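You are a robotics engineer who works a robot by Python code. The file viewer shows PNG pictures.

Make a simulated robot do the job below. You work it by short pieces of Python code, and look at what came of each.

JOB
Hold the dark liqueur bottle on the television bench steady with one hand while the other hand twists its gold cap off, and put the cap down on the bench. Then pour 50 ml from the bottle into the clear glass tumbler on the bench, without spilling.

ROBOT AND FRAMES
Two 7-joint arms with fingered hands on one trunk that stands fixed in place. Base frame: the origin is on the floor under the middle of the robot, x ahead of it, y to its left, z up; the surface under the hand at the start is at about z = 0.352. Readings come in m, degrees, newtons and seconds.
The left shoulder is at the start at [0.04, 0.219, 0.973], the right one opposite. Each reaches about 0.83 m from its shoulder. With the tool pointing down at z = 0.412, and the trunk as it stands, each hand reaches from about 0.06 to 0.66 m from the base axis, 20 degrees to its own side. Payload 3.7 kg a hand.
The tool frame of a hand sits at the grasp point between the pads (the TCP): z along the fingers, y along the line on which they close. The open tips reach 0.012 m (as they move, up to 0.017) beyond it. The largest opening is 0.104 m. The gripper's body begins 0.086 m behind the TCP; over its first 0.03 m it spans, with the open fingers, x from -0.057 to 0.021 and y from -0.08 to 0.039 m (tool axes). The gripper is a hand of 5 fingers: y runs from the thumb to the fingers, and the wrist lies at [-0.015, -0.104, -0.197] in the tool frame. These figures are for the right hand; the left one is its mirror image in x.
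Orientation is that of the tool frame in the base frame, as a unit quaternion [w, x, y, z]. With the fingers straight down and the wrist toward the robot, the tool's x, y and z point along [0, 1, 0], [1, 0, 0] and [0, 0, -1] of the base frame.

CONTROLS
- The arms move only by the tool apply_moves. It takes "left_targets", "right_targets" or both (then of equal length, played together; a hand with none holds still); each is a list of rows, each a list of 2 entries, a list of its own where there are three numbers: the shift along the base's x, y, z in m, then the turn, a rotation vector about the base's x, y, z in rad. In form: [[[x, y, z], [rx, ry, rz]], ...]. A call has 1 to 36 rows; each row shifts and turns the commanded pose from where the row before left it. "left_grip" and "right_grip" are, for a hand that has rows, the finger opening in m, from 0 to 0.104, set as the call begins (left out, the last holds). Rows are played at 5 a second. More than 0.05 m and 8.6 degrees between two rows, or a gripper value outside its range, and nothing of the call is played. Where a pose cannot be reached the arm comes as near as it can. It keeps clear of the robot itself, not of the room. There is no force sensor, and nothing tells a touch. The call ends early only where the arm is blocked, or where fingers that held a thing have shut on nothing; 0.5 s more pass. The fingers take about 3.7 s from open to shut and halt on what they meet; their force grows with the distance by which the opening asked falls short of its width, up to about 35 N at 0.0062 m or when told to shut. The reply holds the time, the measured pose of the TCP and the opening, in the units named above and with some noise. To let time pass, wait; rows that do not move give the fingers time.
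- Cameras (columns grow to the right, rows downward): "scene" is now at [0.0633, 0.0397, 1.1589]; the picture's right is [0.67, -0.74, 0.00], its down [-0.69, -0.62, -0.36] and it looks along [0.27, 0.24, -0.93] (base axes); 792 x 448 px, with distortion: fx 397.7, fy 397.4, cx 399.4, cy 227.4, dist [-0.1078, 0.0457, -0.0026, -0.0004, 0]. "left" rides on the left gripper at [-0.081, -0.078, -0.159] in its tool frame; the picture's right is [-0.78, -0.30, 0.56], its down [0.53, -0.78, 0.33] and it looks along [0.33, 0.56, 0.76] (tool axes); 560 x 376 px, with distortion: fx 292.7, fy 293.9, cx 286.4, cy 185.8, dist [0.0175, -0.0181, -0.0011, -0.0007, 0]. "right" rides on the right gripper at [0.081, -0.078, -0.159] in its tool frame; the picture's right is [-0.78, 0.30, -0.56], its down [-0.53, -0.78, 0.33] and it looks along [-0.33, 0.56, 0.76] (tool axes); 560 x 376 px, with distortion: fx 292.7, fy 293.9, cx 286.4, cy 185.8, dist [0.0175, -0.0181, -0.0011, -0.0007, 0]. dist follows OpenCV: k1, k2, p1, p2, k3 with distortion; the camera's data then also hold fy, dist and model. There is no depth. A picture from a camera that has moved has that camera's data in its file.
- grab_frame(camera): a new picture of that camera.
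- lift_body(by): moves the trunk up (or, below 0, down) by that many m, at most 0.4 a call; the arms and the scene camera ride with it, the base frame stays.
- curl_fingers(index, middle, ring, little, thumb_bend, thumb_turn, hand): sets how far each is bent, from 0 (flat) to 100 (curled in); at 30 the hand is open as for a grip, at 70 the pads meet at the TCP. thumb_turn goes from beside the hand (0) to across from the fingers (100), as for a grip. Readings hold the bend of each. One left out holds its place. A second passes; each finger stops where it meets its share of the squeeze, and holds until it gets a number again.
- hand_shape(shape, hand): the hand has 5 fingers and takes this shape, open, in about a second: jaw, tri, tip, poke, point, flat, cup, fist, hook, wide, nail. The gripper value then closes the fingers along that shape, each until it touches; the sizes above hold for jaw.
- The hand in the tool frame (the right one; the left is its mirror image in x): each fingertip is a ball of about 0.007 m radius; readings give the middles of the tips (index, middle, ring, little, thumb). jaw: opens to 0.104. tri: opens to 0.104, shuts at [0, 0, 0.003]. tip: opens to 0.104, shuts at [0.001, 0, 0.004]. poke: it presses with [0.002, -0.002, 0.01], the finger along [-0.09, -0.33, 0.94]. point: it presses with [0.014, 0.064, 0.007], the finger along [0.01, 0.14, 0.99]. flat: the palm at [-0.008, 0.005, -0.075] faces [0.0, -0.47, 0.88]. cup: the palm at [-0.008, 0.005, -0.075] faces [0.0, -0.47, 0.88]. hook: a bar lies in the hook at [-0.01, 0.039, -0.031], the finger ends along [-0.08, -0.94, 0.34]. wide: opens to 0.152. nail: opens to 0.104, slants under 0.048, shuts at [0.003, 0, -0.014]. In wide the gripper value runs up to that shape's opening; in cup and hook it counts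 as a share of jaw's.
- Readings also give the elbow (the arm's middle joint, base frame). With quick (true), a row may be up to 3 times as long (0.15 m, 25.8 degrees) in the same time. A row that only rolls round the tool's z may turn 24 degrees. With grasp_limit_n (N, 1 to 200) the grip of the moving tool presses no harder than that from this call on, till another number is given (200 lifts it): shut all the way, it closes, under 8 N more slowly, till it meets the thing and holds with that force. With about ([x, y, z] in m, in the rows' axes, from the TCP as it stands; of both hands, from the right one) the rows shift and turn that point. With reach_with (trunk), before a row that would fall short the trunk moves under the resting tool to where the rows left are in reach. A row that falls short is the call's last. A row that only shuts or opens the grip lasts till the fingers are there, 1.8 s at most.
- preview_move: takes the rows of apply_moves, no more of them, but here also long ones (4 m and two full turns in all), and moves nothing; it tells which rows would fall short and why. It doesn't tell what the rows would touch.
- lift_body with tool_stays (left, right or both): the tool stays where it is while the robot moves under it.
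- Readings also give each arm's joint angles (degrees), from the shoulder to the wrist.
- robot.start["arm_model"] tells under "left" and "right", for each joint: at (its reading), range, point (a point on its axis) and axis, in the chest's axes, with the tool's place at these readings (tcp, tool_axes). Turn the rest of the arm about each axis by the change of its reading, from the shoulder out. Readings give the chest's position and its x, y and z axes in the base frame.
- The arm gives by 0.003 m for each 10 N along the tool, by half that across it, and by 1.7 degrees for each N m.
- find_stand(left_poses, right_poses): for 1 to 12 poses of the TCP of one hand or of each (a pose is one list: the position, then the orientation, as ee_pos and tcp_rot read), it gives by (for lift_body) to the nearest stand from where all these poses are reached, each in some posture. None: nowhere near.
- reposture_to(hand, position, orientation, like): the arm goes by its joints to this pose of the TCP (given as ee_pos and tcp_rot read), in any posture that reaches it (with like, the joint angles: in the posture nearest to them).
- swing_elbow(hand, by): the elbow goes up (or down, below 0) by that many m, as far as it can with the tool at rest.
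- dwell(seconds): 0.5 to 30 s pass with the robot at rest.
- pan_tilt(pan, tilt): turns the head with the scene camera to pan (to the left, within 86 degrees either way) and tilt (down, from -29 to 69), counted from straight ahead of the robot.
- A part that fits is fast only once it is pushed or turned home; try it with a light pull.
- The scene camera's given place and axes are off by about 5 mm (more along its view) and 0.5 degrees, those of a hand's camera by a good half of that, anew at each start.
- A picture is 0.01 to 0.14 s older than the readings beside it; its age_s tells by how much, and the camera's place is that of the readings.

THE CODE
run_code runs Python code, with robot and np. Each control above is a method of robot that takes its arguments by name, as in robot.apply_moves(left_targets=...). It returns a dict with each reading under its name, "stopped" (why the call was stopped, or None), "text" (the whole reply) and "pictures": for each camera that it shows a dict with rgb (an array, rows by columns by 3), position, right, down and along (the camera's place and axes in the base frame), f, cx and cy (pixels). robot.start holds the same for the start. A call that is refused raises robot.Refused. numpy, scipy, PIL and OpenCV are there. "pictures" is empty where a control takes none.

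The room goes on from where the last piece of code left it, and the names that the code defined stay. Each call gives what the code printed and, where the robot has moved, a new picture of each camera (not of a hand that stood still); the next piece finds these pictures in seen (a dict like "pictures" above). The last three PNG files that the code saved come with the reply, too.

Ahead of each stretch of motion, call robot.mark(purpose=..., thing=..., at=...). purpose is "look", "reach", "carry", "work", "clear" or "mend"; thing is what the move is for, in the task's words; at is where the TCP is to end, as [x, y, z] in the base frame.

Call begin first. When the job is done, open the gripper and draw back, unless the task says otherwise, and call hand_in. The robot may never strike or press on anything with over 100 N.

Request:
begin()

```text
The code runs in /workdir/runs/start0.
t: 0.0
left_ee_pos: [0.3924, 0.3641, 0.8164]
left_tcp_rot: [0.002, 0.708, 0.707, -0.001]
left_finger_gap: 0.1035
left_shape: jaw
left_bend: [30.0, 30.0, 30.0, 30.0, 30.0, 97.0]
left_fingertips: [[-0.0063, 0.0587, 0.0028], [0.0112, 0.0594, 0.0035], [0.0281, 0.0597, 0.0], [0.043, 0.0568, -0.0185], [0.0, -0.059, 0.0021]]
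left_joint angles: [1.8, 74.9, 15.6, 129.6, 67.4, -82.5, 34.5]
left_elbow: [0.0637, 0.5252, 0.8973]
right_ee_pos: [0.4714, -0.0579, 0.7861]
right_tcp_rot: [0.0, 0.707, 0.707, 0.0]
right_finger_gap: 0.1036
right_shape: jaw
right_bend: [30.0, 30.0, 30.0, 30.0, 30.0, 97.0]
right_fingertips: [[0.006, 0.0577, 0.0025], [-0.011, 0.0588, 0.0034], [-0.0285, 0.059, 0.0002], [-0.0428, 0.0568, -0.0188], [0.0003, -0.0588, 0.0026]]
right_joint angles: [91.7, 30.9, -90.8, 116.2, -125.6, 86.7, -93.4]
right_elbow: [0.3192, -0.3679, 0.9793]
trunk travel left (down, up): [-0.21, 0.262]
chest position: [-0.0001, 0.0006, 0.9771]
chest axes: [[1.0, 0.0, -0.0007], [0.0, 1.0, -0.0013], [0.0007, 0.0013, 1.0]]
head pan, tilt: [41.9, 68.8]
at 0 s; pictures: scene, right, left
```

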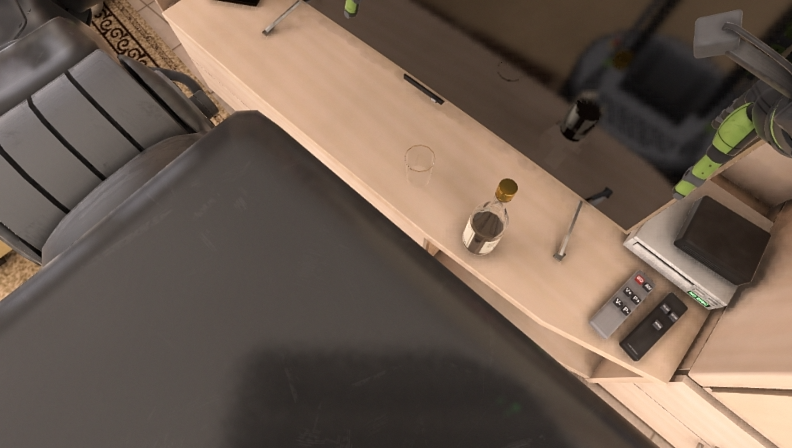

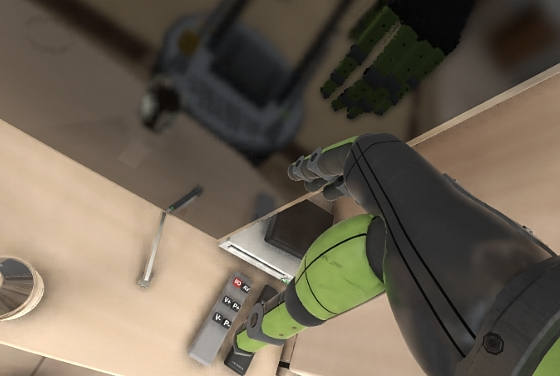

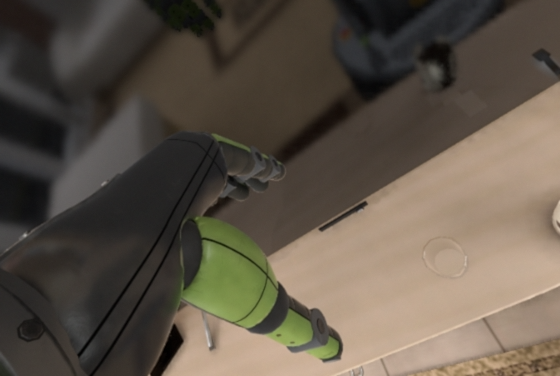

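```python
import json, cv2
from PIL import Image
s=robot.start
for k,v in s.items():
    if k!='pictures': print(k, v if k!='text' else '')
for c,p in s['pictures'].items():
    print(c,{k:(v if k!='rgb' else v.shape) for k,v in p.items()})
def crop(p,box,name,scale=4):
    im=Image.fromarray(p['rgb']).crop(box)
    im=im.resize((im.width*scale,im.height*scale),Image.BICUBIC)
    im.save(name)
P0=s['pictures']
crop(P0['scene'],(380,120,580,280),'a.png',6)
```

```text
stopped None
text 
t 0.0
left_ee_pos [0.3924, 0.3641, 0.8164]
left_tcp_rot [0.002, 0.708, 0.707, -0.001]
left_finger_gap 0.1035
left_shape jaw
left_bend [30.0, 30.0, 30.0, 30.0, 30.0, 97.0]
left_fingertips [[-0.0063, 0.0587, 0.0028], [0.0112, 0.0594, 0.0035], [0.0281, 0.0597, 0.0], [0.043, 0.0568, -0.0185], [0.0, -0.059, 0.0021]]
left_joint angles [1.8, 74.9, 15.6, 129.6, 67.4, -82.5, 34.5]
left_elbow [0.0637, 0.5252, 0.8973]
right_ee_pos [0.4714, -0.0579, 0.7861]
right_tcp_rot [0.0, 0.707, 0.707, 0.0]
right_finger_gap 0.1036
right_shape jaw
right_bend [30.0, 30.0, 30.0, 30.0, 30.0, 97.0]
right_fingertips [[0.006, 0.0577, 0.0025], [-0.011, 0.0588, 0.0034], [-0.0285, 0.059, 0.0002], [-0.0428, 0.0568, -0.0188], [0.0003, -0.0588, 0.0026]]
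right_joint angles [91.7, 30.9, -90.8, 116.2, -125.6, 86.7, -93.4]
right_elbow [0.3192, -0.3679, 0.9793]
trunk travel left (down, up) [-0.21, 0.262]
chest position [-0.0001, 0.0006, 0.9771]
chest axes [[1.0, 0.0, -0.0007], [0.0, 1.0, -0.0013], [0.0007, 0.0013, 1.0]]
head pan, tilt [41.9, 68.8]
arm_model {'left': {'at': [1.81, 74.94, 15.64, 129.64, 67.41, -82.51, 34.54], 'range': [[-66.0, 170.0], [-23.0, 147.0], [-147.0, 147.0], [2.0, 144.0], [-164.0, 164.0], [-115.0, 115.0], [-172.0, 172.0]], 'point': [[0.0393, 0.1493, -0.0039], [0.0393, 0.2178, -0.0038], [0.0401, 0.3098, -0.0284], [0.0611, 0.5256, -0.0799], [0.1417, 0.4887, -0.0437], [0.2869, 0.3767, 0.0338], [0.3201, 0.3766, -0.0101]], 'axis': [[0.0, -1.0, -0.0013], [0.9995, 0.0, 0.0323], [-0.0084, -0.966, 0.2584], [0.2994, -0.249, -0.9211], [-0.7293, 0.5627, -0.3892], [-0.4529, -0.8235, -0.3418], [-0.6035, 0.0009, 0.7974]], 'slides': [False, False, False, False, False, False, False], 'tcp': [0.3918, 0.3615, -0.1633], 'tool_axes': [[0.001, 1.0, -0.0005], [1.0, -0.001, 0.0021], [0.0021, -0.0005, -1.0]]}, 'right': {'at': [91.68, 30.91, -90.79, 116.21, -125.59, 86.7, -93.4], 'range': [[-66.0, 170.0], [-23.0, 147.0], [-147.0, 147.0], [2.0, 144.0], [-164.0, 164.0], [-115.0, 115.0], [-172.0, 172.0]], 'point': [[0.0393, -0.1519, -0.0043], [0.0393, -0.2204, -0.0044], [0.1209, -0.2693, -0.002], [0.3216, -0.3662, 0.0036], [0.3493, -0.2745, 0.0033], [0.3657, -0.0761, 0.0016], [0.3988, -0.076, -0.0423]], 'axis': [[0.0, -1.0, -0.0013], [0.0299, 0.0013, -0.9996], [0.8576, -0.5137, 0.025], [-0.0229, 0.0104, 0.9997], [0.0823, 0.9966, -0.0085], [-0.7969, 0.0607, -0.6011], [0.6023, 0.0013, -0.7983]], 'slides': [False, False, False, False, False, False, False], 'tcp': [0.4702, -0.0608, -0.1956], 'tool_axes': [[0.0003, 1.0, 0.0019], [1.0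, -0.0004, 0.0006], [0.0006, 0.0019, -1.0]]}}
scene {'position': array([0.0633, 0.0397, 1.1589]), 'right': array([ 6.672e-01, -7.449e-01,  5.000e-04]), 'down': array([-0.6945, -0.6224, -0.361 ]), 'along': array([ 0.2693,  0.2405, -0.9325]), 'f': 397.7, 'cx': 399.4, 'cy': 227.4, 'fy': 397.4, 'dist': array([-0.1078,  0.0457, -0.0026, -0.0004,  0.    ]), 'model': 'radial', 'age_s': 0.026, 'rgb': (448, 792, 3)}
right {'position': array([0.3926, 0.0226, 0.9433]), 'right': array([ 0.2948, -0.7762,  0.5574]), 'down': array([-0.7783, -0.5335, -0.3313]), 'along': array([ 0.5545, -0.3361, -0.7613]), 'f': 292.7, 'cx': 286.4, 'cy': 185.8, 'fy': 293.9, 'dist': array([ 0.0175, -0.0181, -0.0011, -0.0007,  0.    ]), 'model': 'radial', 'age_s': 0.03, 'rgb': (376, 560, 3)}
left {'position': array([0.3138, 0.2831, 0.9763]), 'right': array([-0.2964, -0.7771, -0.5553]), 'down': array([-0.7761,  0.5348, -0.3342]), 'along': array([ 0.5566,  0.3319, -0.7616]), 'f': 292.7, 'cx': 286.4, 'cy': 185.8, 'fy': 293.9, 'dist': array([ 0.0175, -0.0181, -0.0011, -0.0007,  0.    ]), 'model': 'radial', 'age_s': 0.022, 'rgb': (376, 560, 3)}
at 0 s; pictures: a.png
```

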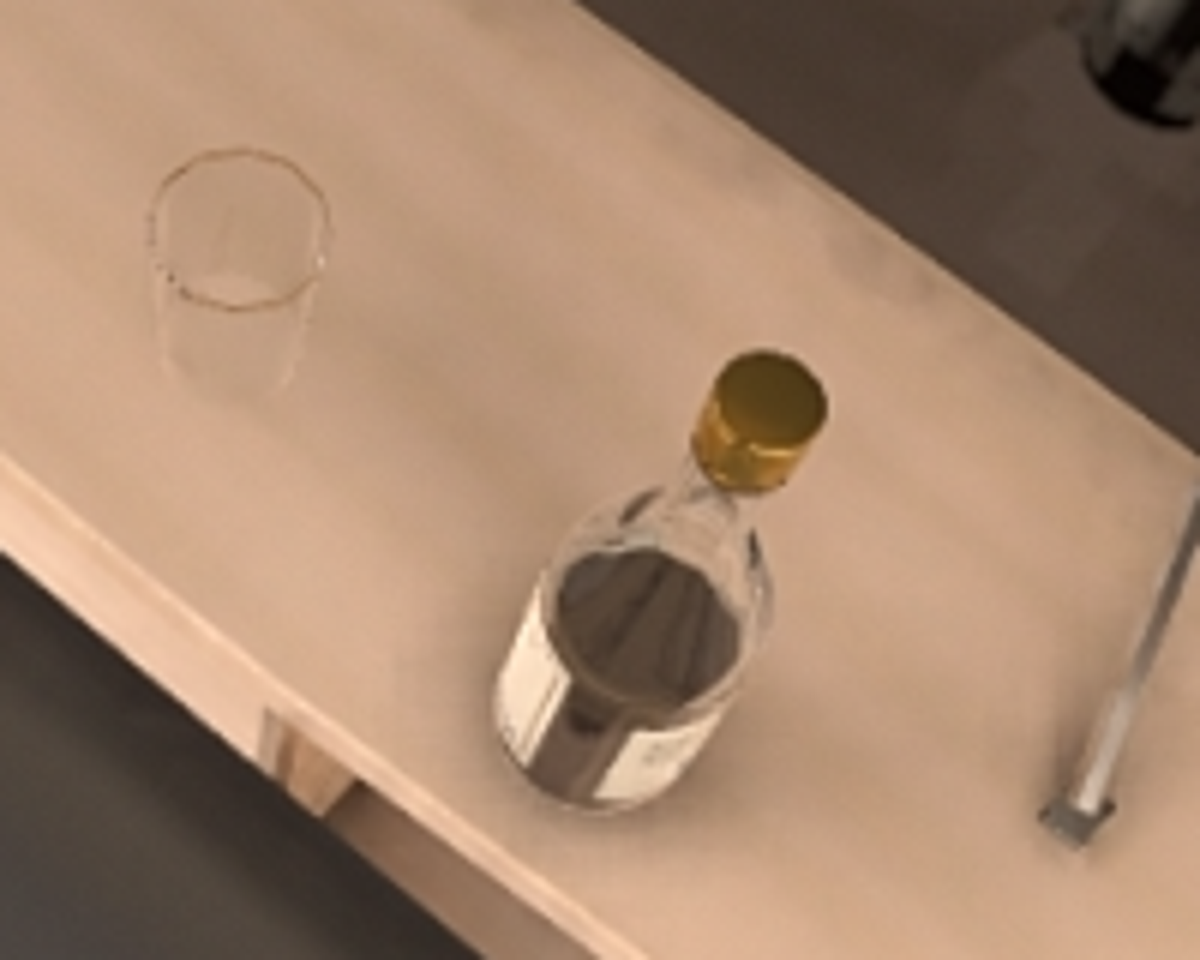

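```python
from scipy.spatial.transform import Rotation as Rot
def K(p): return np.array([[p['f'],0,p['cx']],[0,p.get('fy',p['f']),p['cy']],[0,0,1]])
def Rc(p): return np.array([p['right'],p['down'],p['along']])
def ray(p,u,v):
    n=cv2.undistortPoints(np.array([[[u,v]]],float),K(p),np.array(p['dist'],float))[0,0]
    d=Rc(p).T@np.array([n[0],n[1],1]); return d/np.linalg.norm(d)
def onz(p,u,v,z):
    d=ray(p,u,v); o=np.array(p['position']); return o+d*(z-o[2])/d[2]
def proj(p,X):
    X=np.atleast_2d(np.array(X,float)); Xc=(X-np.array(p['position']))@Rc(p).T
    uv,_=cv2.projectPoints(Xc,np.zeros(3),np.zeros(3),K(p),np.array(p['dist'],float)); return uv[:,0]
def tri(obs):
    A=np.zeros((3,3));b=np.zeros(3)
    for p,u,v in obs:
        d=ray(p,u,v);M=np.eye(3)-np.outer(d,d);A+=M;b+=M@np.array(p['position'])
    X=np.linalg.solve(A,b)
    return X,[np.round(proj(p,X)[0]-[u,v],1) for p,u,v in obs]
np.set_printoptions(precision=4,suppress=True)
S=P0['scene'];L=P0['left'];Rr=P0['right']
def avg(cam,n=8):
    fs=[robot.grab_frame(camera=cam) for i in range(n)]
    ps=[f['pictures'][cam] for f in fs]
    q=dict(ps[-1]); q['rgb']=np.mean([p['rgb'].astype(float) for p in ps],0).round().astype(np.uint8)
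    for k in ['position','right','down','along']: q[k]=np.mean([p[k] for p in ps],0)
    return q,fs[-1]
S,f=avg('scene');L,f=avg('left');Rr,f=avg('right')
print(f['t'] if 't' in f else f.keys())
crop(S,(380,120,580,280),'a.png',6)
crop(L,(400,180,560,300),'b.png',7)
crop(Rr,(0,180,260,376),'c.png',5)
print(tri([(S,420,158),(L,444,257)]))
print(tri([(S,559.5,256.5),(Rr,144.5,283)]))
```

```text
dict_keys(['stopped', 'text', 'taken', 'pictures'])
(array([0.4162, 0.3016, 0.4324]), [array([-1.6,  0.2]), array([ 0.5, -2.1])])
(array([ 0.4724, -0.0506,  0.3587]), [array([-1.1, -0.8]), array([1.5, 0.6])])
at 0 s; pictures: a.png, b.png, c.png
```

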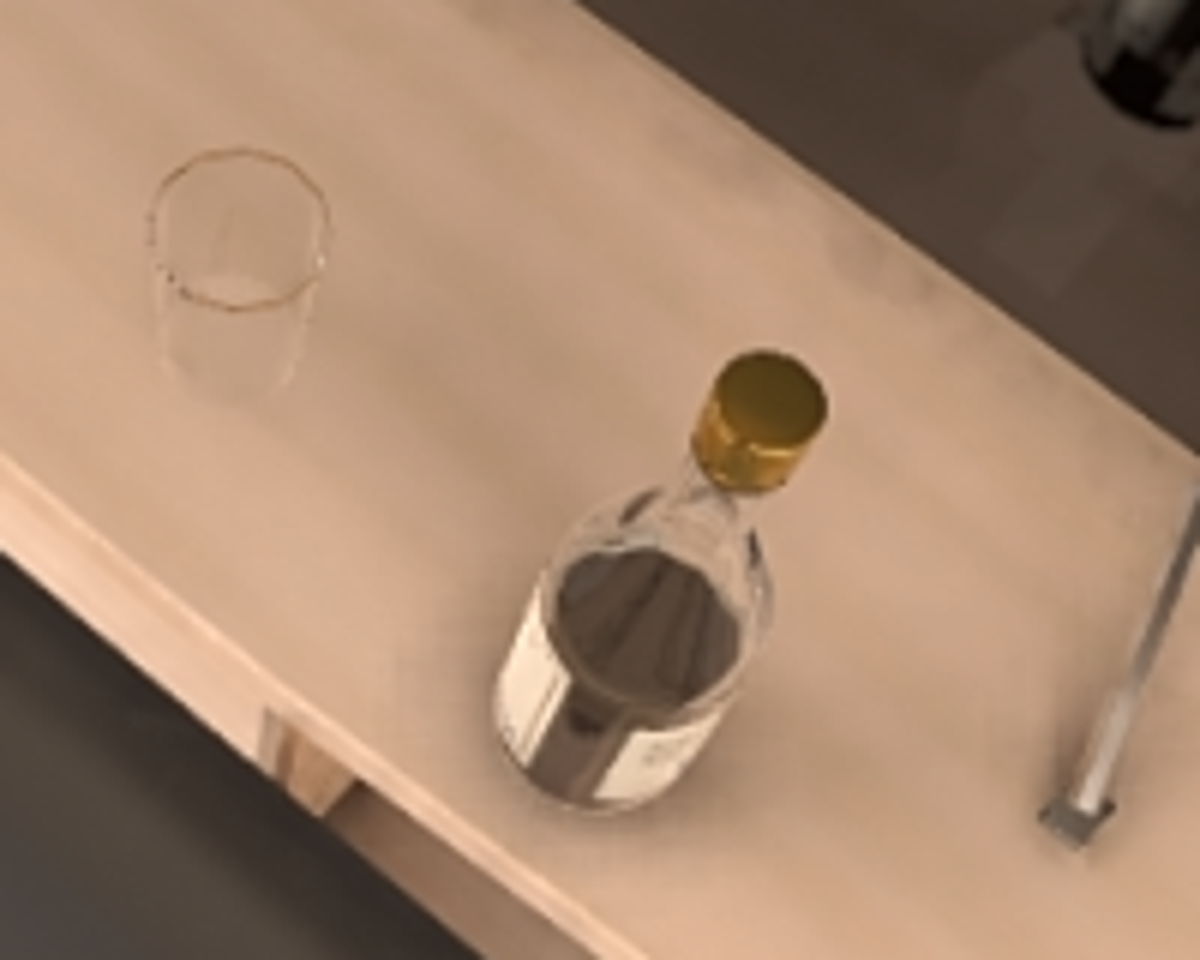

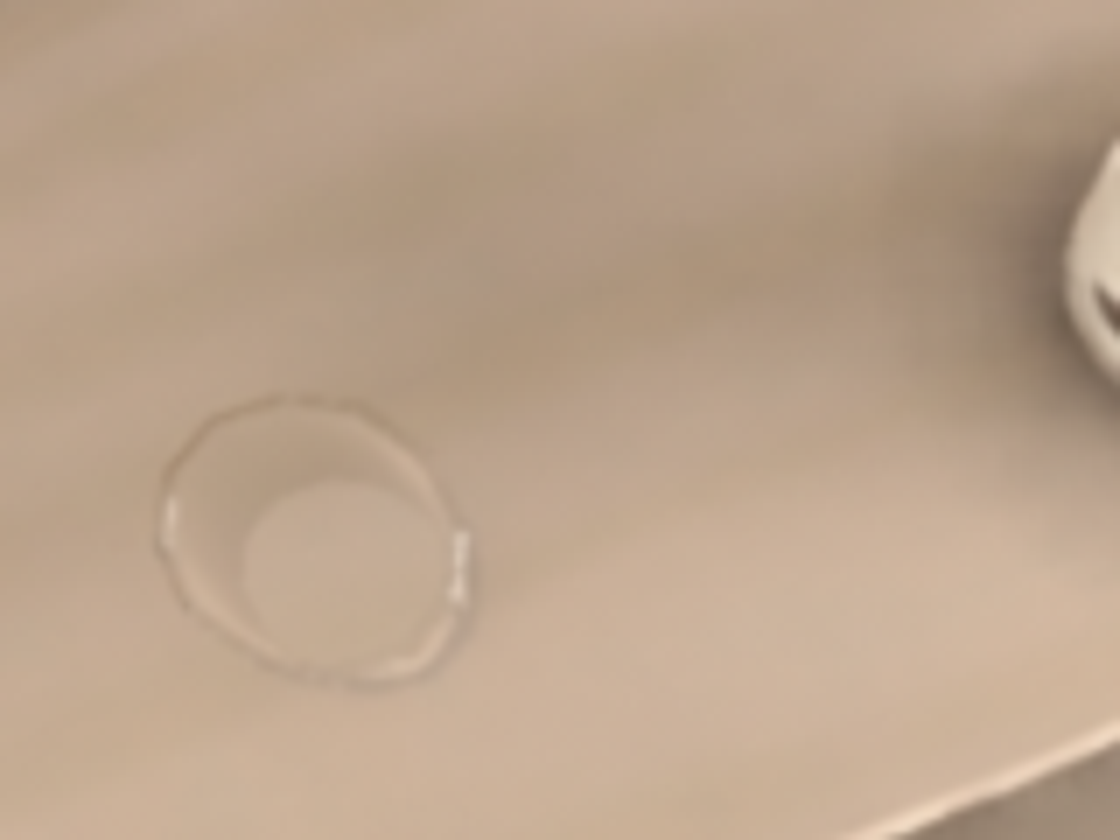

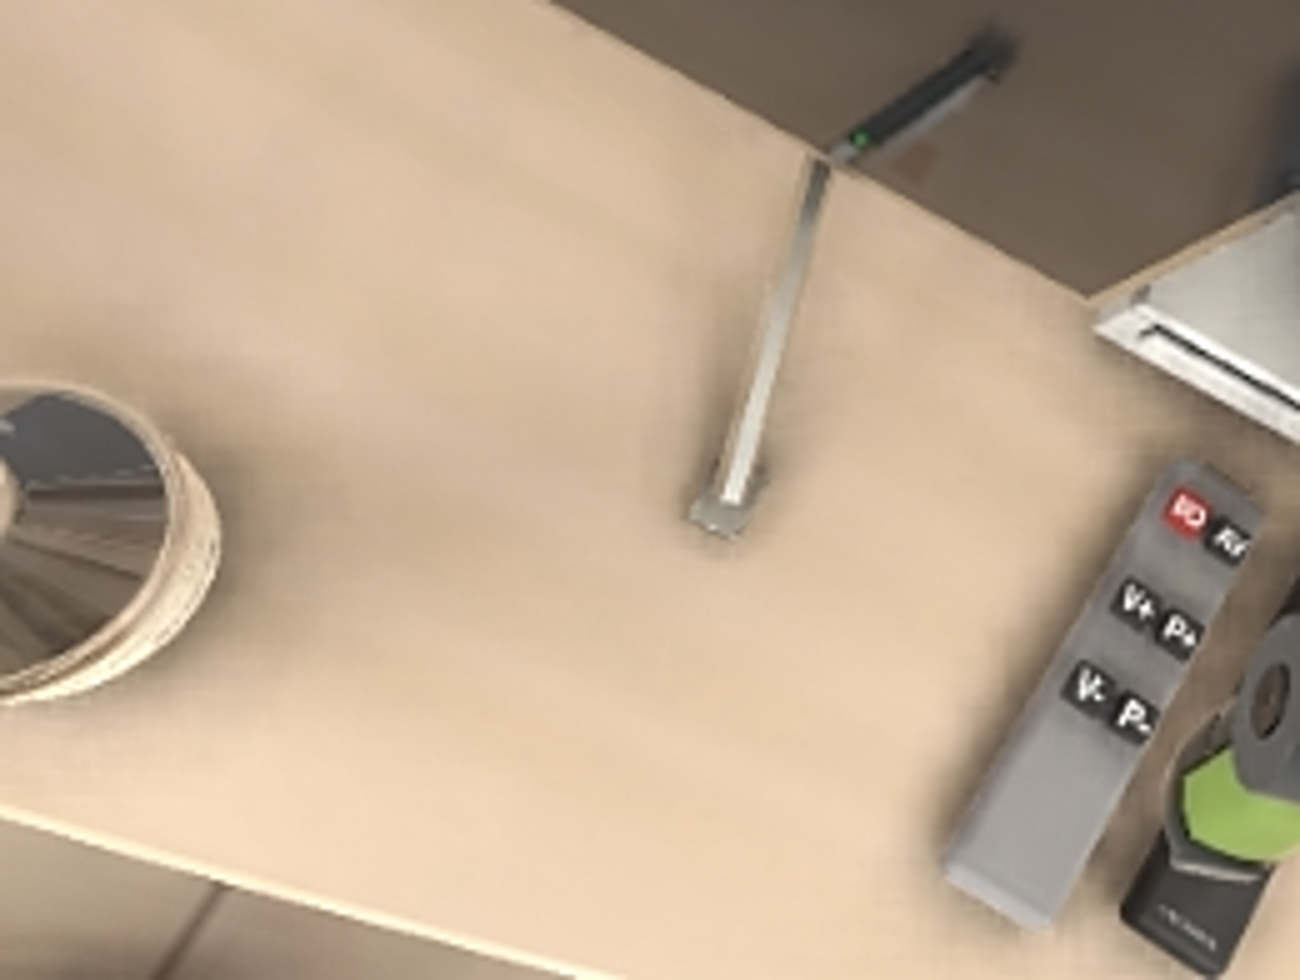

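```python
from scipy.optimize import least_squares
def c2p(box,scale,pts): return [(box[0]+(x+.5)/scale-.5,box[1]+(y+.5)/scale-.5) for x,y in pts]
ZB=0.352
bS=(380,120,580,280)
print('bench front',[onz(S,*q,ZB) for q in c2p(bS,6,[(0,455),(640,950)])],[onz(S,*q,ZB) for q in [(166,10),(545,322),(668,379),(620,355)]])
print('front R',[onz(Rr,*q,ZB) for q in c2p((0,180),5,[(0,808),(600,972)])])
print('front L',[onz(L,*q,ZB) for q in c2p((400,180),7,[(850,835),(1115,728)])])
print('tv corner',tri([(S,627,231.5),(Rr,*c2p((0,180),5,[(1088,298)])[0])]))
print('tv leg top',tri([(S,583,199),(Rr,*c2p((0,180),5,[(822,160)])[0])]))
print('logo',tri([(S,405,74),(L,320,226)]),tri([(S,444,101),(L,366,202)]))
print('red',tri([(S,640,279),(Rr,*c2p((0,180),5,[(1188,513)])[0])]))
def circ(c,r,n=72):
    t=np.linspace(0,2*np.pi,n,endpoint=False); return np.c_[c[0]+r*np.cos(t),c[1]+r*np.sin(t),np.full(n,c[2])]
def fitc(p,pts,z):
    Q=np.array([onz(p,*q,z)[:2] for q in pts])
    r=least_squares(lambda a:np.linalg.norm(Q-a[:2],axis=1)-a[2],[*Q.mean(0),.03]); return r.x,np.abs(r.fun).max()
rimS=c2p(bS,6,[(240,150),(200,156),(165,182),(150,225),(160,265),(185,295),(230,308),(280,302),(315,275),(330,230),(320,192),(285,163)])
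rimL=c2p((400,180),7,[(290,398),(215,420),(170,470),(157,535),(185,605),(270,665),(370,690),(430,675),(470,610),(465,535),(425,455),(360,408)])
for z in [.42,.43,.44,.45]: print(z,fitc(S,rimS,z),fitc(L,rimL,z))
botS=c2p(bS,6,[(494,700),(500,740),(525,780),(560,803),(600,813),(640,806),(675,783)])
print('bottle base',fitc(S,botS,ZB+.003))
capS=c2p(bS,6,[(770,349),(735,360),(714,395),(725,430),(765,450),(805,440),(828,408),(815,370)])
for z in [.54,.55,.56,.57,.58]: print(z,fitc(S,capS,z))
liqS=c2p(bS,6,[(555,600),(575,562),(630,547),(690,565),(725,595),(740,640),(720,680),(670,703),(620,692),(575,655)])
for z in [.40,.41,.42,.43,.44]: print('liq',z,fitc(S,liqS,z))
```

```text
bench front [array([0.324 , 0.3324, 0.352 ]), array([0.333, 0.037, 0.352])] [array([0.3479, 1.2159, 0.352 ]), array([ 0.3398, -0.1105,  0.352 ]), array([ 0.4109, -0.3674,  0.352 ]), array([ 0.3865, -0.2665,  0.352 ])]
front R [array([0.3325, 0.0799, 0.352 ]), array([ 0.3419, -0.0858,  0.352 ])]
front L [array([0.3231, 0.2434, 0.352 ]), array([0.3229, 0.1868, 0.352 ])]
tv corner (array([ 0.5851, -0.1212,  0.4121]), [array([-2.1, -0.9]), array([2.3, 0.7])])
tv leg top (array([ 0.5759, -0.0105,  0.4273]), [array([-1.2, -1. ]), array([1.7, 1. ])])
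logo (array([0.5863, 0.4896, 0.4065]), [array([-0.1, -0. ]), array([ 0. , -0.1])]) (array([0.5863, 0.373 , 0.4002]), [array([-2.1,  0.5]), array([ 0.3, -2.4])])
red (array([ 0.5445, -0.2108,  0.362 ]), [array([-1.7, -0.5]), array([1.7, 0.3])])
0.42 (array([0.4249, 0.3052, 0.0327]), np.float64(0.0009020724835474836)) (array([0.4162, 0.3042, 0.0336]), np.float64(0.0029949435791941023))
0.43 (array([0.42  , 0.3016, 0.0323]), np.float64(0.0008898641673192043)) (array([0.4144, 0.3038, 0.033 ]), np.float64(0.002941106738937063))
0.44 (array([0.4151, 0.298 , 0.0318]), np.float64(0.0008776558511763427)) (array([0.4125, 0.3034, 0.0324]), np.float64(0.0028872698989164114))
0.45 (array([0.4102, 0.2944, 0.0314]), np.float64(0.0008654475350318991)) (array([0.4107, 0.3031, 0.0318]), np.float64(0.0028334330586622034))
bottle base (array([0.3909, 0.1019, 0.0372]), np.float64(0.00023166027404439293))
0.54 (array([0.4269, 0.109 , 0.0167]), np.float64(0.000939247155767254))
0.55 (array([0.4211, 0.1079, 0.0165]), np.float64(0.000924071084393404))
0.56 (array([0.4152, 0.1068, 0.0162]), np.float64(0.0009088950130784878))
0.57 (array([0.4093, 0.1057, 0.0159]), np.float64(0.0008937189417449545))
0.58 (array([0.4034, 0.1046, 0.0157]), np.float64(0.0008785428705415186))
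liq 0.4 (array([0.4105, 0.1059, 0.0302]), np.float64(0.002804886367367705))
liq 0.41 (array([0.4059, 0.105 , 0.0298]), np.float64(0.002767926469799103))
liq 0.42 (array([0.4013, 0.1042, 0.0294]), np.float64(0.002730966573249758))
liq 0.43 (array([0.3967, 0.1033, 0.029 ]), np.float64(0.002694006675869536))
liq 0.44 (array([0.3922, 0.1024, 0.0286]), np.float64(0.002657046778751289))
at 0 s; pictures: none, as the robot has not moved
```

```python
from PIL import ImageDraw
def over(p,box,scale,curves,name,pts=()):
    im=Image.fromarray(p['rgb']).crop(box); im=im.resize((im.width*scale,im.height*scale),Image.BICUBIC)
    d=ImageDraw.Draw(im)
    for C in curves:
        uv=(proj(p,C)-box[:2]+.5)*scale-.5
        for u,v in uv: d.ellipse([u-1,v-1,u+1,v+1],fill=(0,255,255))
    for X in pts:
        u,v=((proj(p,X)-box[:2]+.5)*scale-.5)[0]; d.ellipse([u-3,v-3,u+3,v+3],fill=(255,0,0))
    im.save(name)
bx,by=.389,.1017
over(S,(440,165,540,265),10,[circ((bx,by,z),r) for z,r in [(.356,.035),(.46,.035),(.603,.0152),(.578,.0152),(.445,.029)]],'a.png')
AM=s['arm_model']
def fk(side,q,chest=None):
    m=AM[side]; R=np.eye(3); t=np.zeros(3); pts=[];axs=[]
    for i in range(7):
        p=R@np.array(m['point'][i])+t; a=R@np.array(m['axis'][i]); a/=np.linalg.norm(a)
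        pts.append(p);axs.append(a)
        Ri=Rot.from_rotvec(a*np.radians(q[i]-m['at'][i])).as_matrix()
        R=Ri@R; t=Ri@(t-p)+p
    c=np.zeros(3) if chest is None else np.array(chest)
    return R@np.array(m['tcp'])+t+c, R@np.array(m['tool_axes']).T, np.array(pts)+c, np.array(axs)
def q2R(q): return Rot.from_quat([q[1],q[2],q[3],q[0]]).as_matrix()
def R2q(R):
    q=Rot.from_matrix(R).as_quat(); return [float(q[3]),float(q[0]),float(q[1]),float(q[2])]
def Rside(az):
    a=np.radians(az); z=np.array([np.cos(a),np.sin(a),0]); x=np.array([0,0,1.]); return np.c_[x,np.cross(z,x),z]
R0=q2R(s['right_tcp_rot'])
Rg=Rside(55)
rv=Rot.from_matrix(Rg@R0.T).as_rotvec(); print(np.degrees(np.linalg.norm(rv)))
r=robot.preview_move(right_targets=[[list(np.array([.33,.01,.55])-s['right_ee_pos']),list(rv)]])
print(r)
# TV right edge
for uv in [(217,240),(310,196),(420,135),(556,65)]:
    d=ray(Rr,*uv);o=Rr['position'];print(o+d*(.583-o[0])/d[0])
print(onz(S,690,372,ZB),onz(S,722,310,ZB))
```

```text
95.18799868740207
{'stopped': None, 'text': 'right hand would fall short: row 1 (row 1: joint 5 at its end (1 is at the shoulder); short by 0.191 m and 64.0 degrees; another posture of the arm reaches the last pose; with reach_with the robot looks for a place from which the rows are in reach)\nright fingertips at the last pose, as now bent (base frame): [[0.379, -0.022, 0.554], [0.38, -0.022, 0.537], [0.378, -0.025, 0.52], [0.365, -0.04, 0.505], [0.282, 0.044, 0.548]]', 'right hand would fall short': 'row 1 (row 1: joint 5 at its end (1 is at the shoulder); short by 0.191 m and 64.0 degrees; another posture of the arm reaches the last pose; with reach_with the robot looks for a place from which the rows are in reach)', 'right fingertips at the last pose, as now bent (base frame)': [[0.379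, -0.022, 0.554], [0.38, -0.022, 0.537], [0.378, -0.025, 0.52], [0.365, -0.04, 0.505], [0.282, 0.044, 0.548]], 'pictures': {}}
[ 0.583  -0.1172  0.4109]
[ 0.583  -0.1215  0.6919]
[ 0.583  -0.1157  0.839 ]
[ 0.583  -0.1159  0.9249]
[ 0.4526 -0.3961  0.352 ] [ 0.6128 -0.3909  0.352 ]
at 0 s; pictures: scene, a.png
```

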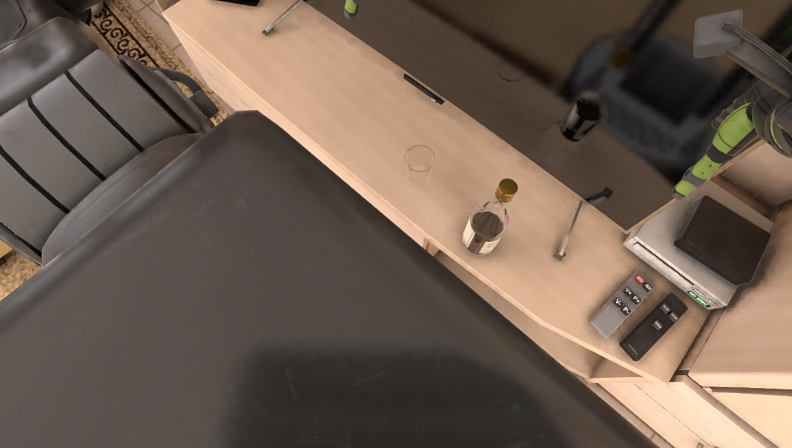

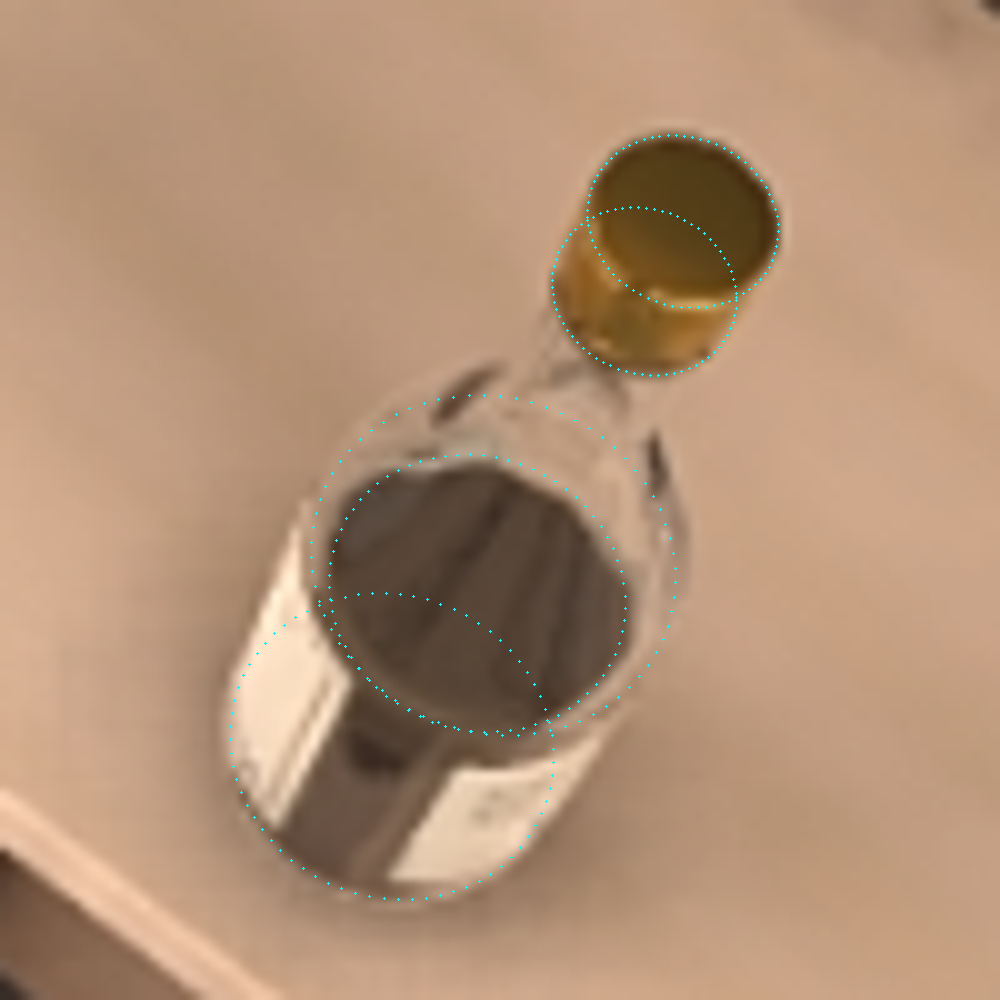

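```python
def ik(side,pos,R,q0,chest,w=1e-3,margin=3,fixed=None):
    lo=np.array(AM[side]['range'])[:,0]+margin; hi=np.array(AM[side]['range'])[:,1]-margin
    q0=np.clip(np.array(q0,float),lo+1e-3,hi-1e-3); q=q0.copy()
    for it in range(60):
        p,Rr_,pts,axs=fk(side,q,chest)
        e=np.r_[pos-p,0.3*Rot.from_matrix(R@Rr_.T).as_rotvec()]
        if np.linalg.norm(e)<1e-4: break
        J=np.r_[np.cross(axs,p-pts).T,0.3*axs.T]
        free=np.ones(7,bool)
        if fixed is not None: free[fixed]=False
        for _ in range(3):
            Jf=J*free
            dq=np.degrees(Jf.T@np.linalg.solve(Jf@Jf.T+w*1e-1*np.eye(6),e))
            bad=((q<=lo+1e-6)&(dq<0))|((q>=hi-1e-6)&(dq>0))
            if not (bad&free).any(): break
            free&=~bad
        m=np.abs(dq).max()
        if m>15: dq*=15/m
        q=np.clip(q+dq,lo,hi)
    return q,np.linalg.norm(e),pts
rng=np.random.default_rng(0)
def sols(side,pos,R,chest,j3s=(-90,-60,-45,-30,-15,0,15,30,60)):
    out=[]
    for j3 in j3s:
        got=[]
        for j5,j6,j7 in [(-90,50,-90),(90,50,90),(90,-50,90),(-90,-50,-90),(-90,50,90),(90,-50,-90),(0,50,0),(0,-50,0)]:
            q,e,pts=ik(side,np.array(pos),R,[30,30,j3,80,j5,j6,j7],chest,fixed=2)
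            if e<5e-4 and not any(np.abs(q-g).max()<3 for g in got):
                got.append(q); out.append((q,pts))
    return out
def show(side,pos,R,chest,**k):
    for q,pts in sols(side,pos,R,chest,**k): print('   ',np.round(q).astype(int),'elb',pts[3].round(2),'wr',pts[5].round(2))
for cz in [.85,.78]:
  ch=[0,0,cz]
  for az in [45,65,85]:
    R=Rside(az); p=np.array([bx,by,.445])+R[:,2]*.025
    print(cz,az); show('right',p,R,ch,j3s=(-90,-70,-50,-30))
```

```text
0.85 45
    [ 20   2 -90  71 106  75  21] elb [ 0.15 -0.21  0.55] wr [0.19 0.05 0.43]
    [  20    2  -90   71  -74  -75 -159] elb [ 0.15 -0.21  0.55] wr [0.19 0.05 0.43]
    [   7    0  -70   71  -92  -61 -161] elb [ 0.09 -0.2   0.53] wr [0.19 0.05 0.43]
    [  7   0 -70  71  88  61  19] elb [ 0.09 -0.2   0.53] wr [0.19 0.05 0.43]
    [  -5   -7  -50   71 -115  -47 -157] elb [ 0.03 -0.17  0.53] wr [0.19 0.05 0.43]
    [ -5  -7 -50  71  65  47  23] elb [ 0.03 -0.17  0.53] wr [0.19 0.05 0.43]
    [ -14  -18  -30   71 -148  -35 -141] elb [-0.02 -0.11  0.55] wr [0.19 0.05 0.43]
    [-14 -18 -30  71  32  35  39] elb [-0.02 -0.11  0.55] wr [0.19 0.05 0.43]
0.85 65
    [  24   12  -90   78  -81  -55 -152] elb [ 0.17 -0.27  0.56] wr [ 0.22 -0.01  0.43]
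    [ 24  12 -90  78  99  55  28] elb [ 0.17 -0.27  0.56] wr [ 0.22 -0.01  0.43]
    [  10   10  -70   78  -97  -41 -153] elb [ 0.1  -0.26  0.54] wr [ 0.22 -0.01  0.43]
    [ 10  10 -70  78  83  41  27] elb [ 0.1  -0.26  0.54] wr [ 0.22 -0.01  0.43]
    [  -2    3  -50   78 -123  -27 -143] elb [ 0.04 -0.22  0.53] wr [ 0.22 -0.01  0.43]
    [ -2   3 -50  78  57  27  37] elb [ 0.04 -0.22  0.53] wr [ 0.22 -0.01  0.43]
    [-12  -9 -30  78   1  18  75] elb [-0.01 -0.16  0.54] wr [ 0.22 -0.01  0.43]
0.85 85
    [  29   18  -90   77 -100  -36 -131] elb [ 0.19 -0.3   0.58] wr [ 0.27 -0.06  0.43]
    [ 29  18 -90  77  80  36  49] elb [ 0.19 -0.3   0.58] wr [ 0.27 -0.06  0.43]
    [  16   16  -70   77 -124  -24 -121] elb [ 0.13 -0.29  0.55] wr [ 0.27 -0.06  0.43]
    [ 16  16 -70  77  56  24  59] elb [ 0.13 -0.29  0.55] wr [ 0.27 -0.06  0.43]
    [  5  10 -50  77   7  17  94] elb [ 0.08 -0.26  0.53] wr [ 0.27 -0.06  0.43]
    [ -4  -1 -30  77 -52  23 137] elb [ 0.03 -0.2   0.53] wr [ 0.27 -0.06  0.43]
    [ -4  -1 -30  77 128 -23 -43] elb [ 0.03 -0.2   0.53] wr [ 0.27 -0.06  0.43]
0.78 45
    [ 24   6 -90  88 113  79   7] elb [ 0.17 -0.23  0.49] wr [0.19 0.05 0.43]
    [  8   3 -70  88  97  61   3] elb [ 0.09 -0.22  0.46] wr [0.19 0.05 0.43]
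    [ -8  -6 -50  88  77  42   4] elb [ 0.01 -0.17  0.46] wr [0.19 0.05 0.43]
0.78 65
    [ 28  17 -90  95 111  57  13] elb [ 0.18 -0.29  0.5 ] wr [ 0.22 -0.01  0.43]
    [  28   17  -90   95  -69  -57 -167] elb [ 0.18 -0.29  0.5 ] wr [ 0.22 -0.01  0.43]
    [ 12  14 -70  95 101  41   7] elb [ 0.11 -0.28  0.47] wr [ 0.22 -0.01  0.43]
    [ -3   5 -50  95  87  22   4] elb [ 0.03 -0.23  0.46] wr [ 0.22 -0.01  0.43]
    [-16 -10 -30  95 -10   5  83] elb [-0.03 -0.15  0.47] wr [ 0.22 -0.01  0.43]
0.78 85
    [  34   24  -90   94  -80  -34 -150] elb [ 0.2  -0.33  0.53] wr [ 0.27 -0.06  0.43]
    [ 34  24 -90  94 100  34  30] elb [ 0.2  -0.33  0.53] wr [ 0.27 -0.06  0.43]
    [  19   21  -70   94  -90  -19 -153] elb [ 0.14 -0.32  0.49] wr [ 0.27 -0.06  0.43]
    [ 19  21 -70  94  90  19  27] elb [ 0.14 -0.32  0.49] wr [ 0.27 -0.06  0.43]
    [   5   14  -50   94 -142   -4 -116] elb [ 0.08 -0.28  0.47] wr [ 0.27 -0.06  0.43]
    [  5  14 -50  94  38   4  64] elb [ 0.08 -0.28  0.47] wr [ 0.27 -0.06  0.43]
    [ -7   0 -30  94  91 -18  -5] elb [ 0.02 -0.21  0.46] wr [ 0.27 -0.06  0.43]
at 0 s; pictures: none, as the robot has not moved
```

```python
def Rz(a): return Rot.from_euler('z',a,degrees=True).as_matrix()
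Rdown=np.array([[0,1,0],[1,0,0],[0,0,-1.]]).T
def Rpour(head,phi,tilt):
    # phi: angle of the 'down' side in the tool's yz plane from +y toward -z
    R=Rside(head+90+phi); h=np.radians(head)
    return Rot.from_rotvec(np.radians(tilt)*np.array([-np.sin(h),np.cos(h),0])).as_matrix()@R
mouth_t=np.array([.14,0,-.02])
for cz in [.86]:
  ch=[0,0,cz]
  for head,phi in [(0,37),(20,20),(30,0),(10,0),(0,15),(40,10)]:
    R=Rpour(head,phi,90); p=np.array([.41,.30,.475])-R@mouth_t
    print(cz,head,phi,p); show('right',p,R,ch,j3s=(-110,-90,-70))
print('left')
for a in [-150,-120,-60,0,60,120,150]:
    print(a); show('left',[bx,by,.592],Rz(a)@Rdown,[0,0,.86],j3s=(-60,-30,0))
```

```text
0.86 0 37 [0.27  0.316 0.487]
    [  39   -9 -110   57 -138  -30    5] elb [ 0.23 -0.15  0.61] wr [0.26 0.1  0.45]
    [  28   -7  -90   57    0   26 -152] elb [ 0.19 -0.16  0.58] wr [0.26 0.1  0.45]
    [  17   -9  -70   57  -42   30 -128] elb [ 0.14 -0.15  0.56] wr [0.25 0.1  0.45]
    [ 17  -9 -70  57 138 -30  52] elb [ 0.14 -0.15  0.56] wr [0.26 0.1  0.45]
0.86 20 20 [0.272  0.2698 0.4818]
    [  53   -2 -110   67  -13   27 -119] elb [ 0.29 -0.19  0.66] wr [0.33 0.06 0.51]
    [ 41   1 -90  67 -52  34 -96] elb [ 0.25 -0.2   0.61] wr [0.33 0.06 0.51]
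    [ 41   1 -90  67 128 -34  84] elb [ 0.25 -0.2   0.61] wr [0.33 0.06 0.51]
    [ 28  -2 -70  67 -78  46 -87] elb [ 0.2  -0.19  0.58] wr [0.33 0.06 0.51]
    [ 28  -2 -70  67 102 -46  93] elb [ 0.2  -0.19  0.58] wr [0.33 0.06 0.51]
0.86 30 0 [0.2788 0.2473 0.475 ]
    [  63   -2 -110   73  -53   33  -78] elb [ 0.32 -0.19  0.71] wr [0.36 0.07 0.58]
    [  63   -2 -110   73  127  -33  102] elb [ 0.32 -0.19  0.71] wr [0.36 0.07 0.58]
    [ 50   1 -90  73 -80  47 -69] elb [ 0.28 -0.2   0.65] wr [0.36 0.07 0.58]
    [ 50   1 -90  73 100 -47 111] elb [ 0.28 -0.2   0.65] wr [0.36 0.07 0.58]
    [ 36  -2 -70  73 -99  62 -68] elb [ 0.23 -0.19  0.6 ] wr [0.36 0.07 0.58]
    [ 36  -2 -70  73  81 -62 112] elb [ 0.23 -0.19  0.6 ] wr [0.36 0.07 0.58]
0.86 10 0 [0.2687 0.2954 0.475 ]
    [  58   -5 -110   81 -112   18  -10] elb [ 0.3  -0.18  0.68] wr [0.29 0.1  0.58]
    [  42   -2  -90   81 -117   35  -26] elb [ 0.25 -0.19  0.62] wr [0.29 0.1  0.58]
    [ 42  -2 -90  81  63 -35 154] elb [ 0.25 -0.19  0.62] wr [0.29 0.1  0.58]
    [  26   -5  -70   81 -126   50  -40] elb [ 0.18 -0.17  0.58] wr [0.29 0.1  0.58]
    [ 26  -5 -70  81  54 -50 140] elb [ 0.18 -0.17  0.58] wr [0.29 0.1  0.58]
0.86 0 15 [0.27   0.3193 0.4802]
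    [  49   -6 -110   76  -22   -6 -104] elb [ 0.27 -0.17  0.64] wr [0.26 0.1  0.53]
    [  49   -6 -110   76  158    6   75] elb [ 0.27 -0.17  0.64] wr [0.26 0.1  0.53]
    [  33   -3  -90   76 -122   14  -25] elb [ 0.21 -0.18  0.59] wr [0.26 0.1  0.53]
    [ 33  -3 -90  76  58 -14 155] elb [ 0.21 -0.18  0.59] wr [0.26 0.1  0.53]
    [  18   -6  -70   76 -120   29  -49] elb [ 0.14 -0.17  0.56] wr [0.26 0.1  0.53]
    [ 18  -6 -70  76  60 -29 131] elb [ 0.14 -0.17  0.56] wr [0.26 0.1  0.53]
0.86 40 10 [0.2901 0.2251 0.4785]
    [  61   -4 -110   56  -30   52 -108] elb [ 0.31 -0.18  0.7 ] wr [0.42 0.05 0.55]
    [  61   -4 -110   56  150  -52   72] elb [ 0.31 -0.18  0.7 ] wr [0.42 0.05 0.55]
    [ 51  -3 -90  56 -56  60 -98] elb [ 0.28 -0.19  0.65] wr [0.42 0.05 0.55]
    [ 51  -3 -90  56 124 -60  82] elb [ 0.28 -0.19  0.65] wr [0.42 0.05 0.55]
    [ 40  -4 -70  56 -78  70 -93] elb [ 0.25 -0.18  0.62] wr [0.42 0.05 0.55]
    [ 40  -4 -70  56 102 -70  87] elb [ 0.25 -0.18  0.62] wr [0.42 0.05 0.55]
left
-150
    [ 61  29 -60  90 -77 106  92] elb [0.3  0.35 0.73] wr [0.49 0.14 0.79]
    [  61   29  -60   90  103 -106  -88] elb [0.3  0.35 0.73] wr [0.49 0.14 0.79]
-120
    [ 59  39 -60 100 -78  87 116] elb [0.27 0.4  0.73] wr [0.45 0.18 0.79]
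    [ 59  39 -60 100 102 -87 -64] elb [0.27 0.4  0.73] wr [0.45 0.18 0.79]
    [ 41  23 -30 100 -97 111 117] elb [0.25 0.33 0.64] wr [0.45 0.18 0.79]
    [  41   23  -30  100   83 -111  -63] elb [0.25 0.33 0.64] wr [0.45 0.18 0.79]
-60
    [ 52  51 -60 125  67 -65   6] elb [0.21 0.45 0.74] wr [0.35 0.2  0.79]
    [ 30  34 -30 125  59 -87  -5] elb [0.19 0.39 0.63] wr [0.35 0.2  0.79]
0
    [  46   35  -60  135 -154  106 -109] elb [0.24 0.38 0.68] wr [0.28 0.12 0.79]
    [  46   35  -60  135   26 -106   71] elb [0.24 0.38 0.68] wr [0.28 0.12 0.79]
60
120
150
at 0 s; pictures: none, as the robot has not moved
```

```python
def RsideL(az):
    a=np.radians(az); z=np.array([np.cos(a),np.sin(a),0]); x=np.array([0,0,-1.]); return np.c_[x,np.cross(z,x),z]
def RpourL(head,phi,tilt):
    # phi: 'down' side in the tool, from -y toward +z
    R=RsideL(head+90-phi); h=np.radians(head)
    return Rot.from_rotvec(np.radians(tilt)*np.array([-np.sin(h),np.cos(h),0])).as_matrix()@R
mouth_t=np.array([-.14,0,-.02])
for cz in [.977,.92]:
  ch=[0,0,cz]
  for az in [-35,-50]:
    R=RsideL(az); p=np.array([bx,by,.455])+R[:,2]*.02
    print(cz,'grasp',az); show('left',p,R,ch,j3s=(-60,-30,0))
  for head,phi in [(-90,37),(-105,40),(-75,40)]:
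    R=RpourL(head,phi,90); p=np.array([.415,.305,.475])-R@mouth_t
    print(cz,'pour',head,phi,p,R.T@[0,0,-1]); show('left',p,R,ch,j3s=(-60,-30,0))
print('right')
for a in [-150,-120,-60,0,60,120,150]:
    print(a); show('right',[bx,by,.592],Rz(a)@Rdown,[0,0,.977],j3s=(-110,-90,-70))
```

```text
0.977 grasp -35
    [   2   12  -60   54 -105  -66 -129] elb [0.06 0.27 0.66] wr [0.18 0.12 0.44]
    [  2  12 -60  54  75  66  51] elb [0.06 0.27 0.66] wr [0.18 0.12 0.44]
    [  -8    3  -30   54 -138  -53 -120] elb [0.02 0.22 0.66] wr [0.18 0.12 0.44]
    [ -8   2 -30  54  42  53  60] elb [0.02 0.22 0.66] wr [0.18 0.12 0.44]
    [-11 -12   0  54   0  47  79] elb [-0.    0.15  0.66] wr [0.18 0.12 0.44]
0.977 grasp -50
    [   3   19  -60   56 -119  -56 -118] elb [0.07 0.3  0.67] wr [0.19 0.17 0.44]
    [  3  19 -60  56  61  56  62] elb [0.07 0.3  0.67] wr [0.19 0.17 0.44]
    [  -7    9  -30   56 -155  -46 -104] elb [0.02 0.26 0.66] wr [0.19 0.17 0.44]
    [ -7   9 -30  56  25  46  76] elb [0.02 0.26 0.66] wr [0.19 0.17 0.44]
    [-11  -6   0  56 -20  45  99] elb [0.   0.19 0.66] wr [0.19 0.17 0.44]
    [-11  -6   0  56 160 -45 -81] elb [0.   0.19 0.66] wr [0.19 0.17 0.44]
0.977 pour -90 37 [0.431 0.445 0.463] [ 0.     -0.7986  0.6018]
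    [  6  49 -60  55  72  60  -1] elb [0.07 0.45 0.76] wr [0.21 0.46 0.5 ]
    [ -5  42 -30  55  46  50   6] elb [0.03 0.42 0.73] wr [0.21 0.46 0.5 ]
    [-10  29   0  55   7  44  24] elb [0.01 0.37 0.7 ] wr [0.21 0.46 0.5 ]
0.977 pour -105 40 [0.466  0.4363 0.4621] [ 0.     -0.766   0.6428]
    [  15   46  -60   38 -136  -59 -158] elb [0.11 0.43 0.75] wr [0.26 0.51 0.51]
    [ 15  46 -60  38  44  59  22] elb [0.11 0.43 0.75] wr [0.26 0.51 0.51]
    [  7  40 -30  38  15  55  31] elb [0.09 0.41 0.73] wr [0.26 0.51 0.51]
    [  4  31   0  38 -20  55  43] elb [0.08 0.38 0.7 ] wr [0.26 0.51 0.51]
    [   4   31    0   38  160  -55 -137] elb [0.08 0.38 0.7 ] wr [0.26 0.51 0.51]
0.977 pour -75 40 [0.3936 0.4442 0.4621] [ 0.     -0.766   0.6428]
    [ -1  52 -60  71  96  65 -24] elb [0.05 0.46 0.76] wr [0.18 0.4  0.51]
    [ -1  52 -60  71 -84 -65 156] elb [0.05 0.46 0.76] wr [0.18 0.4  0.51]
    [-15  43 -30  71  77  51 -23] elb [-0.    0.43  0.74] wr [0.18 0.4  0.51]
    [ -15   43  -30   71 -103  -51  157] elb [-0.    0.43  0.74] wr [0.18 0.4  0.51]
    [-20  25   0  71  39  34  -7] elb [-0.04  0.35  0.7 ] wr [0.18 0.4  0.51]
0.92 grasp -35
    [  -1   20  -60   75  -97  -63 -143] elb [0.05 0.31 0.61] wr [0.18 0.12 0.44]
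    [ -1  20 -60  75  83  63  37] elb [0.05 0.31 0.61] wr [0.18 0.12 0.44]
    [ -14    7  -30   75 -129  -44 -133] elb [-0.02  0.24  0.61] wr [0.18 0.12 0.44]
    [-14   7 -30  75  51  44  47] elb [-0.02  0.24  0.61] wr [0.18 0.12 0.44]
    [-20 -14   0  75  -5  35  81] elb [-0.05  0.14  0.62] wr [0.18 0.12 0.44]
0.92 grasp -50
    [   1   27  -60   77 -108  -51 -132] elb [0.05 0.35 0.63] wr [0.19 0.17 0.44]
    [  1  27 -60  77  72  51  48] elb [0.05 0.35 0.63] wr [0.19 0.17 0.44]
    [ -13   14  -30   77 -145  -35 -115] elb [-0.01  0.29  0.61] wr [0.19 0.17 0.44]
    [-13  14 -30  77  35  35  66] elb [-0.01  0.29  0.61] wr [0.19 0.17 0.44]
    [-19  -7   0  77 -28  34 107] elb [-0.04  0.18  0.61] wr [0.19 0.17 0.44]
    [-19  -7   0  77 152 -34 -73] elb [-0.04  0.18  0.61] wr [0.19 0.17 0.44]
0.92 pour -90 37 [0.431 0.445 0.463] [ 0.     -0.7986  0.6018]
    [  3  61 -60  74  81  58 -11] elb [0.06 0.49 0.75] wr [0.21 0.46 0.5 ]
    [-12  52 -30  74  62  46  -6] elb [0.01 0.46 0.72] wr [0.21 0.46 0.5 ]
    [ -19   35    0   74 -160  -33 -163] elb [-0.02  0.4   0.66] wr [0.21 0.46 0.5 ]
    [-19  35   0  74  20  33  17] elb [-0.02  0.4   0.66] wr [0.21 0.46 0.5 ]
0.92 pour -105 40 [0.466  0.4363 0.4621] [ 0.     -0.766   0.6428]
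    [  12   59  -60   61 -125  -51 -167] elb [0.09 0.48 0.74] wr [0.26 0.51 0.51]
    [ 12  59 -60  61  55  51  13] elb [0.08 0.48 0.74] wr [0.26 0.51 0.51]
    [  -2   51  -30   61 -152  -44 -155] elb [0.05 0.46 0.71] wr [0.26 0.51 0.51]
    [ -2  51 -30  61  28  44  25] elb [0.05 0.46 0.71] wr [0.26 0.51 0.51]
    [ -7  37   0  61 -14  42  48] elb [0.03 0.41 0.66] wr [0.26 0.51 0.51]
0.92 pour -75 40 [0.3936 0.4442 0.4621] [ 0.     -0.766   0.6428]
    [ -2  62 -60  88 104  67 -31] elb [0.04 0.49 0.75] wr [0.18 0.4  0.51]
    [ -2  62 -60  88 -76 -66 149] elb [0.04 0.49 0.75] wr [0.18 0.4  0.51]
    [-20  53 -30  88  91  52 -33] elb [-0.01  0.46  0.72] wr [0.18 0.4  0.51]
    [-20  53 -30  88 -89 -52 147] elb [-0.01  0.46  0.72] wr [0.18 0.4  0.51]
    [-27  32   0  88  61  29 -24] elb [-0.07  0.38  0.67] wr [0.18 0.4  0.51]
    [ -27   32    0   88 -119  -29  156] elb [-0.07  0.38  0.67] wr [0.18 0.4  0.51]
right
-150
-120
-60
0
    [  74   -2 -110   97 -145   86  -68] elb [ 0.34 -0.19  0.88] wr [0.28 0.09 0.79]
    [  74   -3 -110   97   35  -86  112] elb [ 0.34 -0.19  0.88] wr [0.28 0.09 0.79]
    [ 53   1 -90  97  16 -96  92] elb [ 0.29 -0.21  0.78] wr [0.28 0.09 0.79]
    [ 33  -3 -70  97  -5 -98  69] elb [ 0.22 -0.19  0.71] wr [0.28 0.09 0.79]
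60
    [  77   12 -110  100 -137   42 -130] elb [ 0.34 -0.27  0.89] wr [0.35 0.   0.79]
    [  77   12 -110  100   43  -42   50] elb [ 0.34 -0.27  0.89] wr [0.35 0.   0.79]
    [  59   15  -90  100 -139   54 -149] elb [ 0.31 -0.29  0.81] wr [0.35 0.   0.79]
    [ 59  15 -90 100  41 -54  31] elb [ 0.31 -0.29  0.81] wr [0.35 0.   0.79]
    [  42   12  -70  100 -145   66 -165] elb [ 0.26 -0.27  0.74] wr [0.35 0.   0.79]
    [ 42  12 -70 100  35 -66  15] elb [ 0.26 -0.27  0.74] wr [0.35 0.   0.79]
120
    [  79    5 -110   74  -57   47  110] elb [ 0.35 -0.23  0.91] wr [0.45 0.02 0.79]
    [  79    5 -110   74  123  -47  -70] elb [ 0.35 -0.23  0.91] wr [0.45 0.02 0.79]
    [ 66   7 -90  74 101 -60 -63] elb [ 0.33 -0.24  0.84] wr [0.45 0.02 0.79]
    [ 66   7 -90  74 -79  60 117] elb [ 0.33 -0.24  0.84] wr [0.45 0.02 0.79]
    [ 53   5 -70  74 -97  74 117] elb [ 0.3  -0.23  0.79] wr [0.45 0.02 0.79]
    [ 53   5 -70  74  83 -74 -63] elb [ 0.3  -0.23  0.79] wr [0.45 0.02 0.79]
150
    [  78   -6 -110   55  -50   71   78] elb [ 0.34 -0.17  0.9 ] wr [0.49 0.06 0.79]
    [  78   -6 -110   55  130  -71 -102] elb [ 0.34 -0.17  0.9 ] wr [0.49 0.06 0.79]
    [ 68  -4 -90  55 -72  81  84] elb [ 0.33 -0.18  0.85] wr [0.49 0.06 0.79]
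    [ 68  -4 -90  55 108 -81 -96] elb [ 0.33 -0.18  0.85] wr [0.49 0.06 0.79]
    [ 58  -6 -70  55 -92  91  85] elb [ 0.31 -0.17  0.81] wr [0.49 0.06 0.79]
    [ 58  -6 -70  55  88 -91 -95] elb [ 0.31 -0.17  0.81] wr [0.49 0.06 0.79]
at 0 s; pictures: none, as the robot has not moved
```

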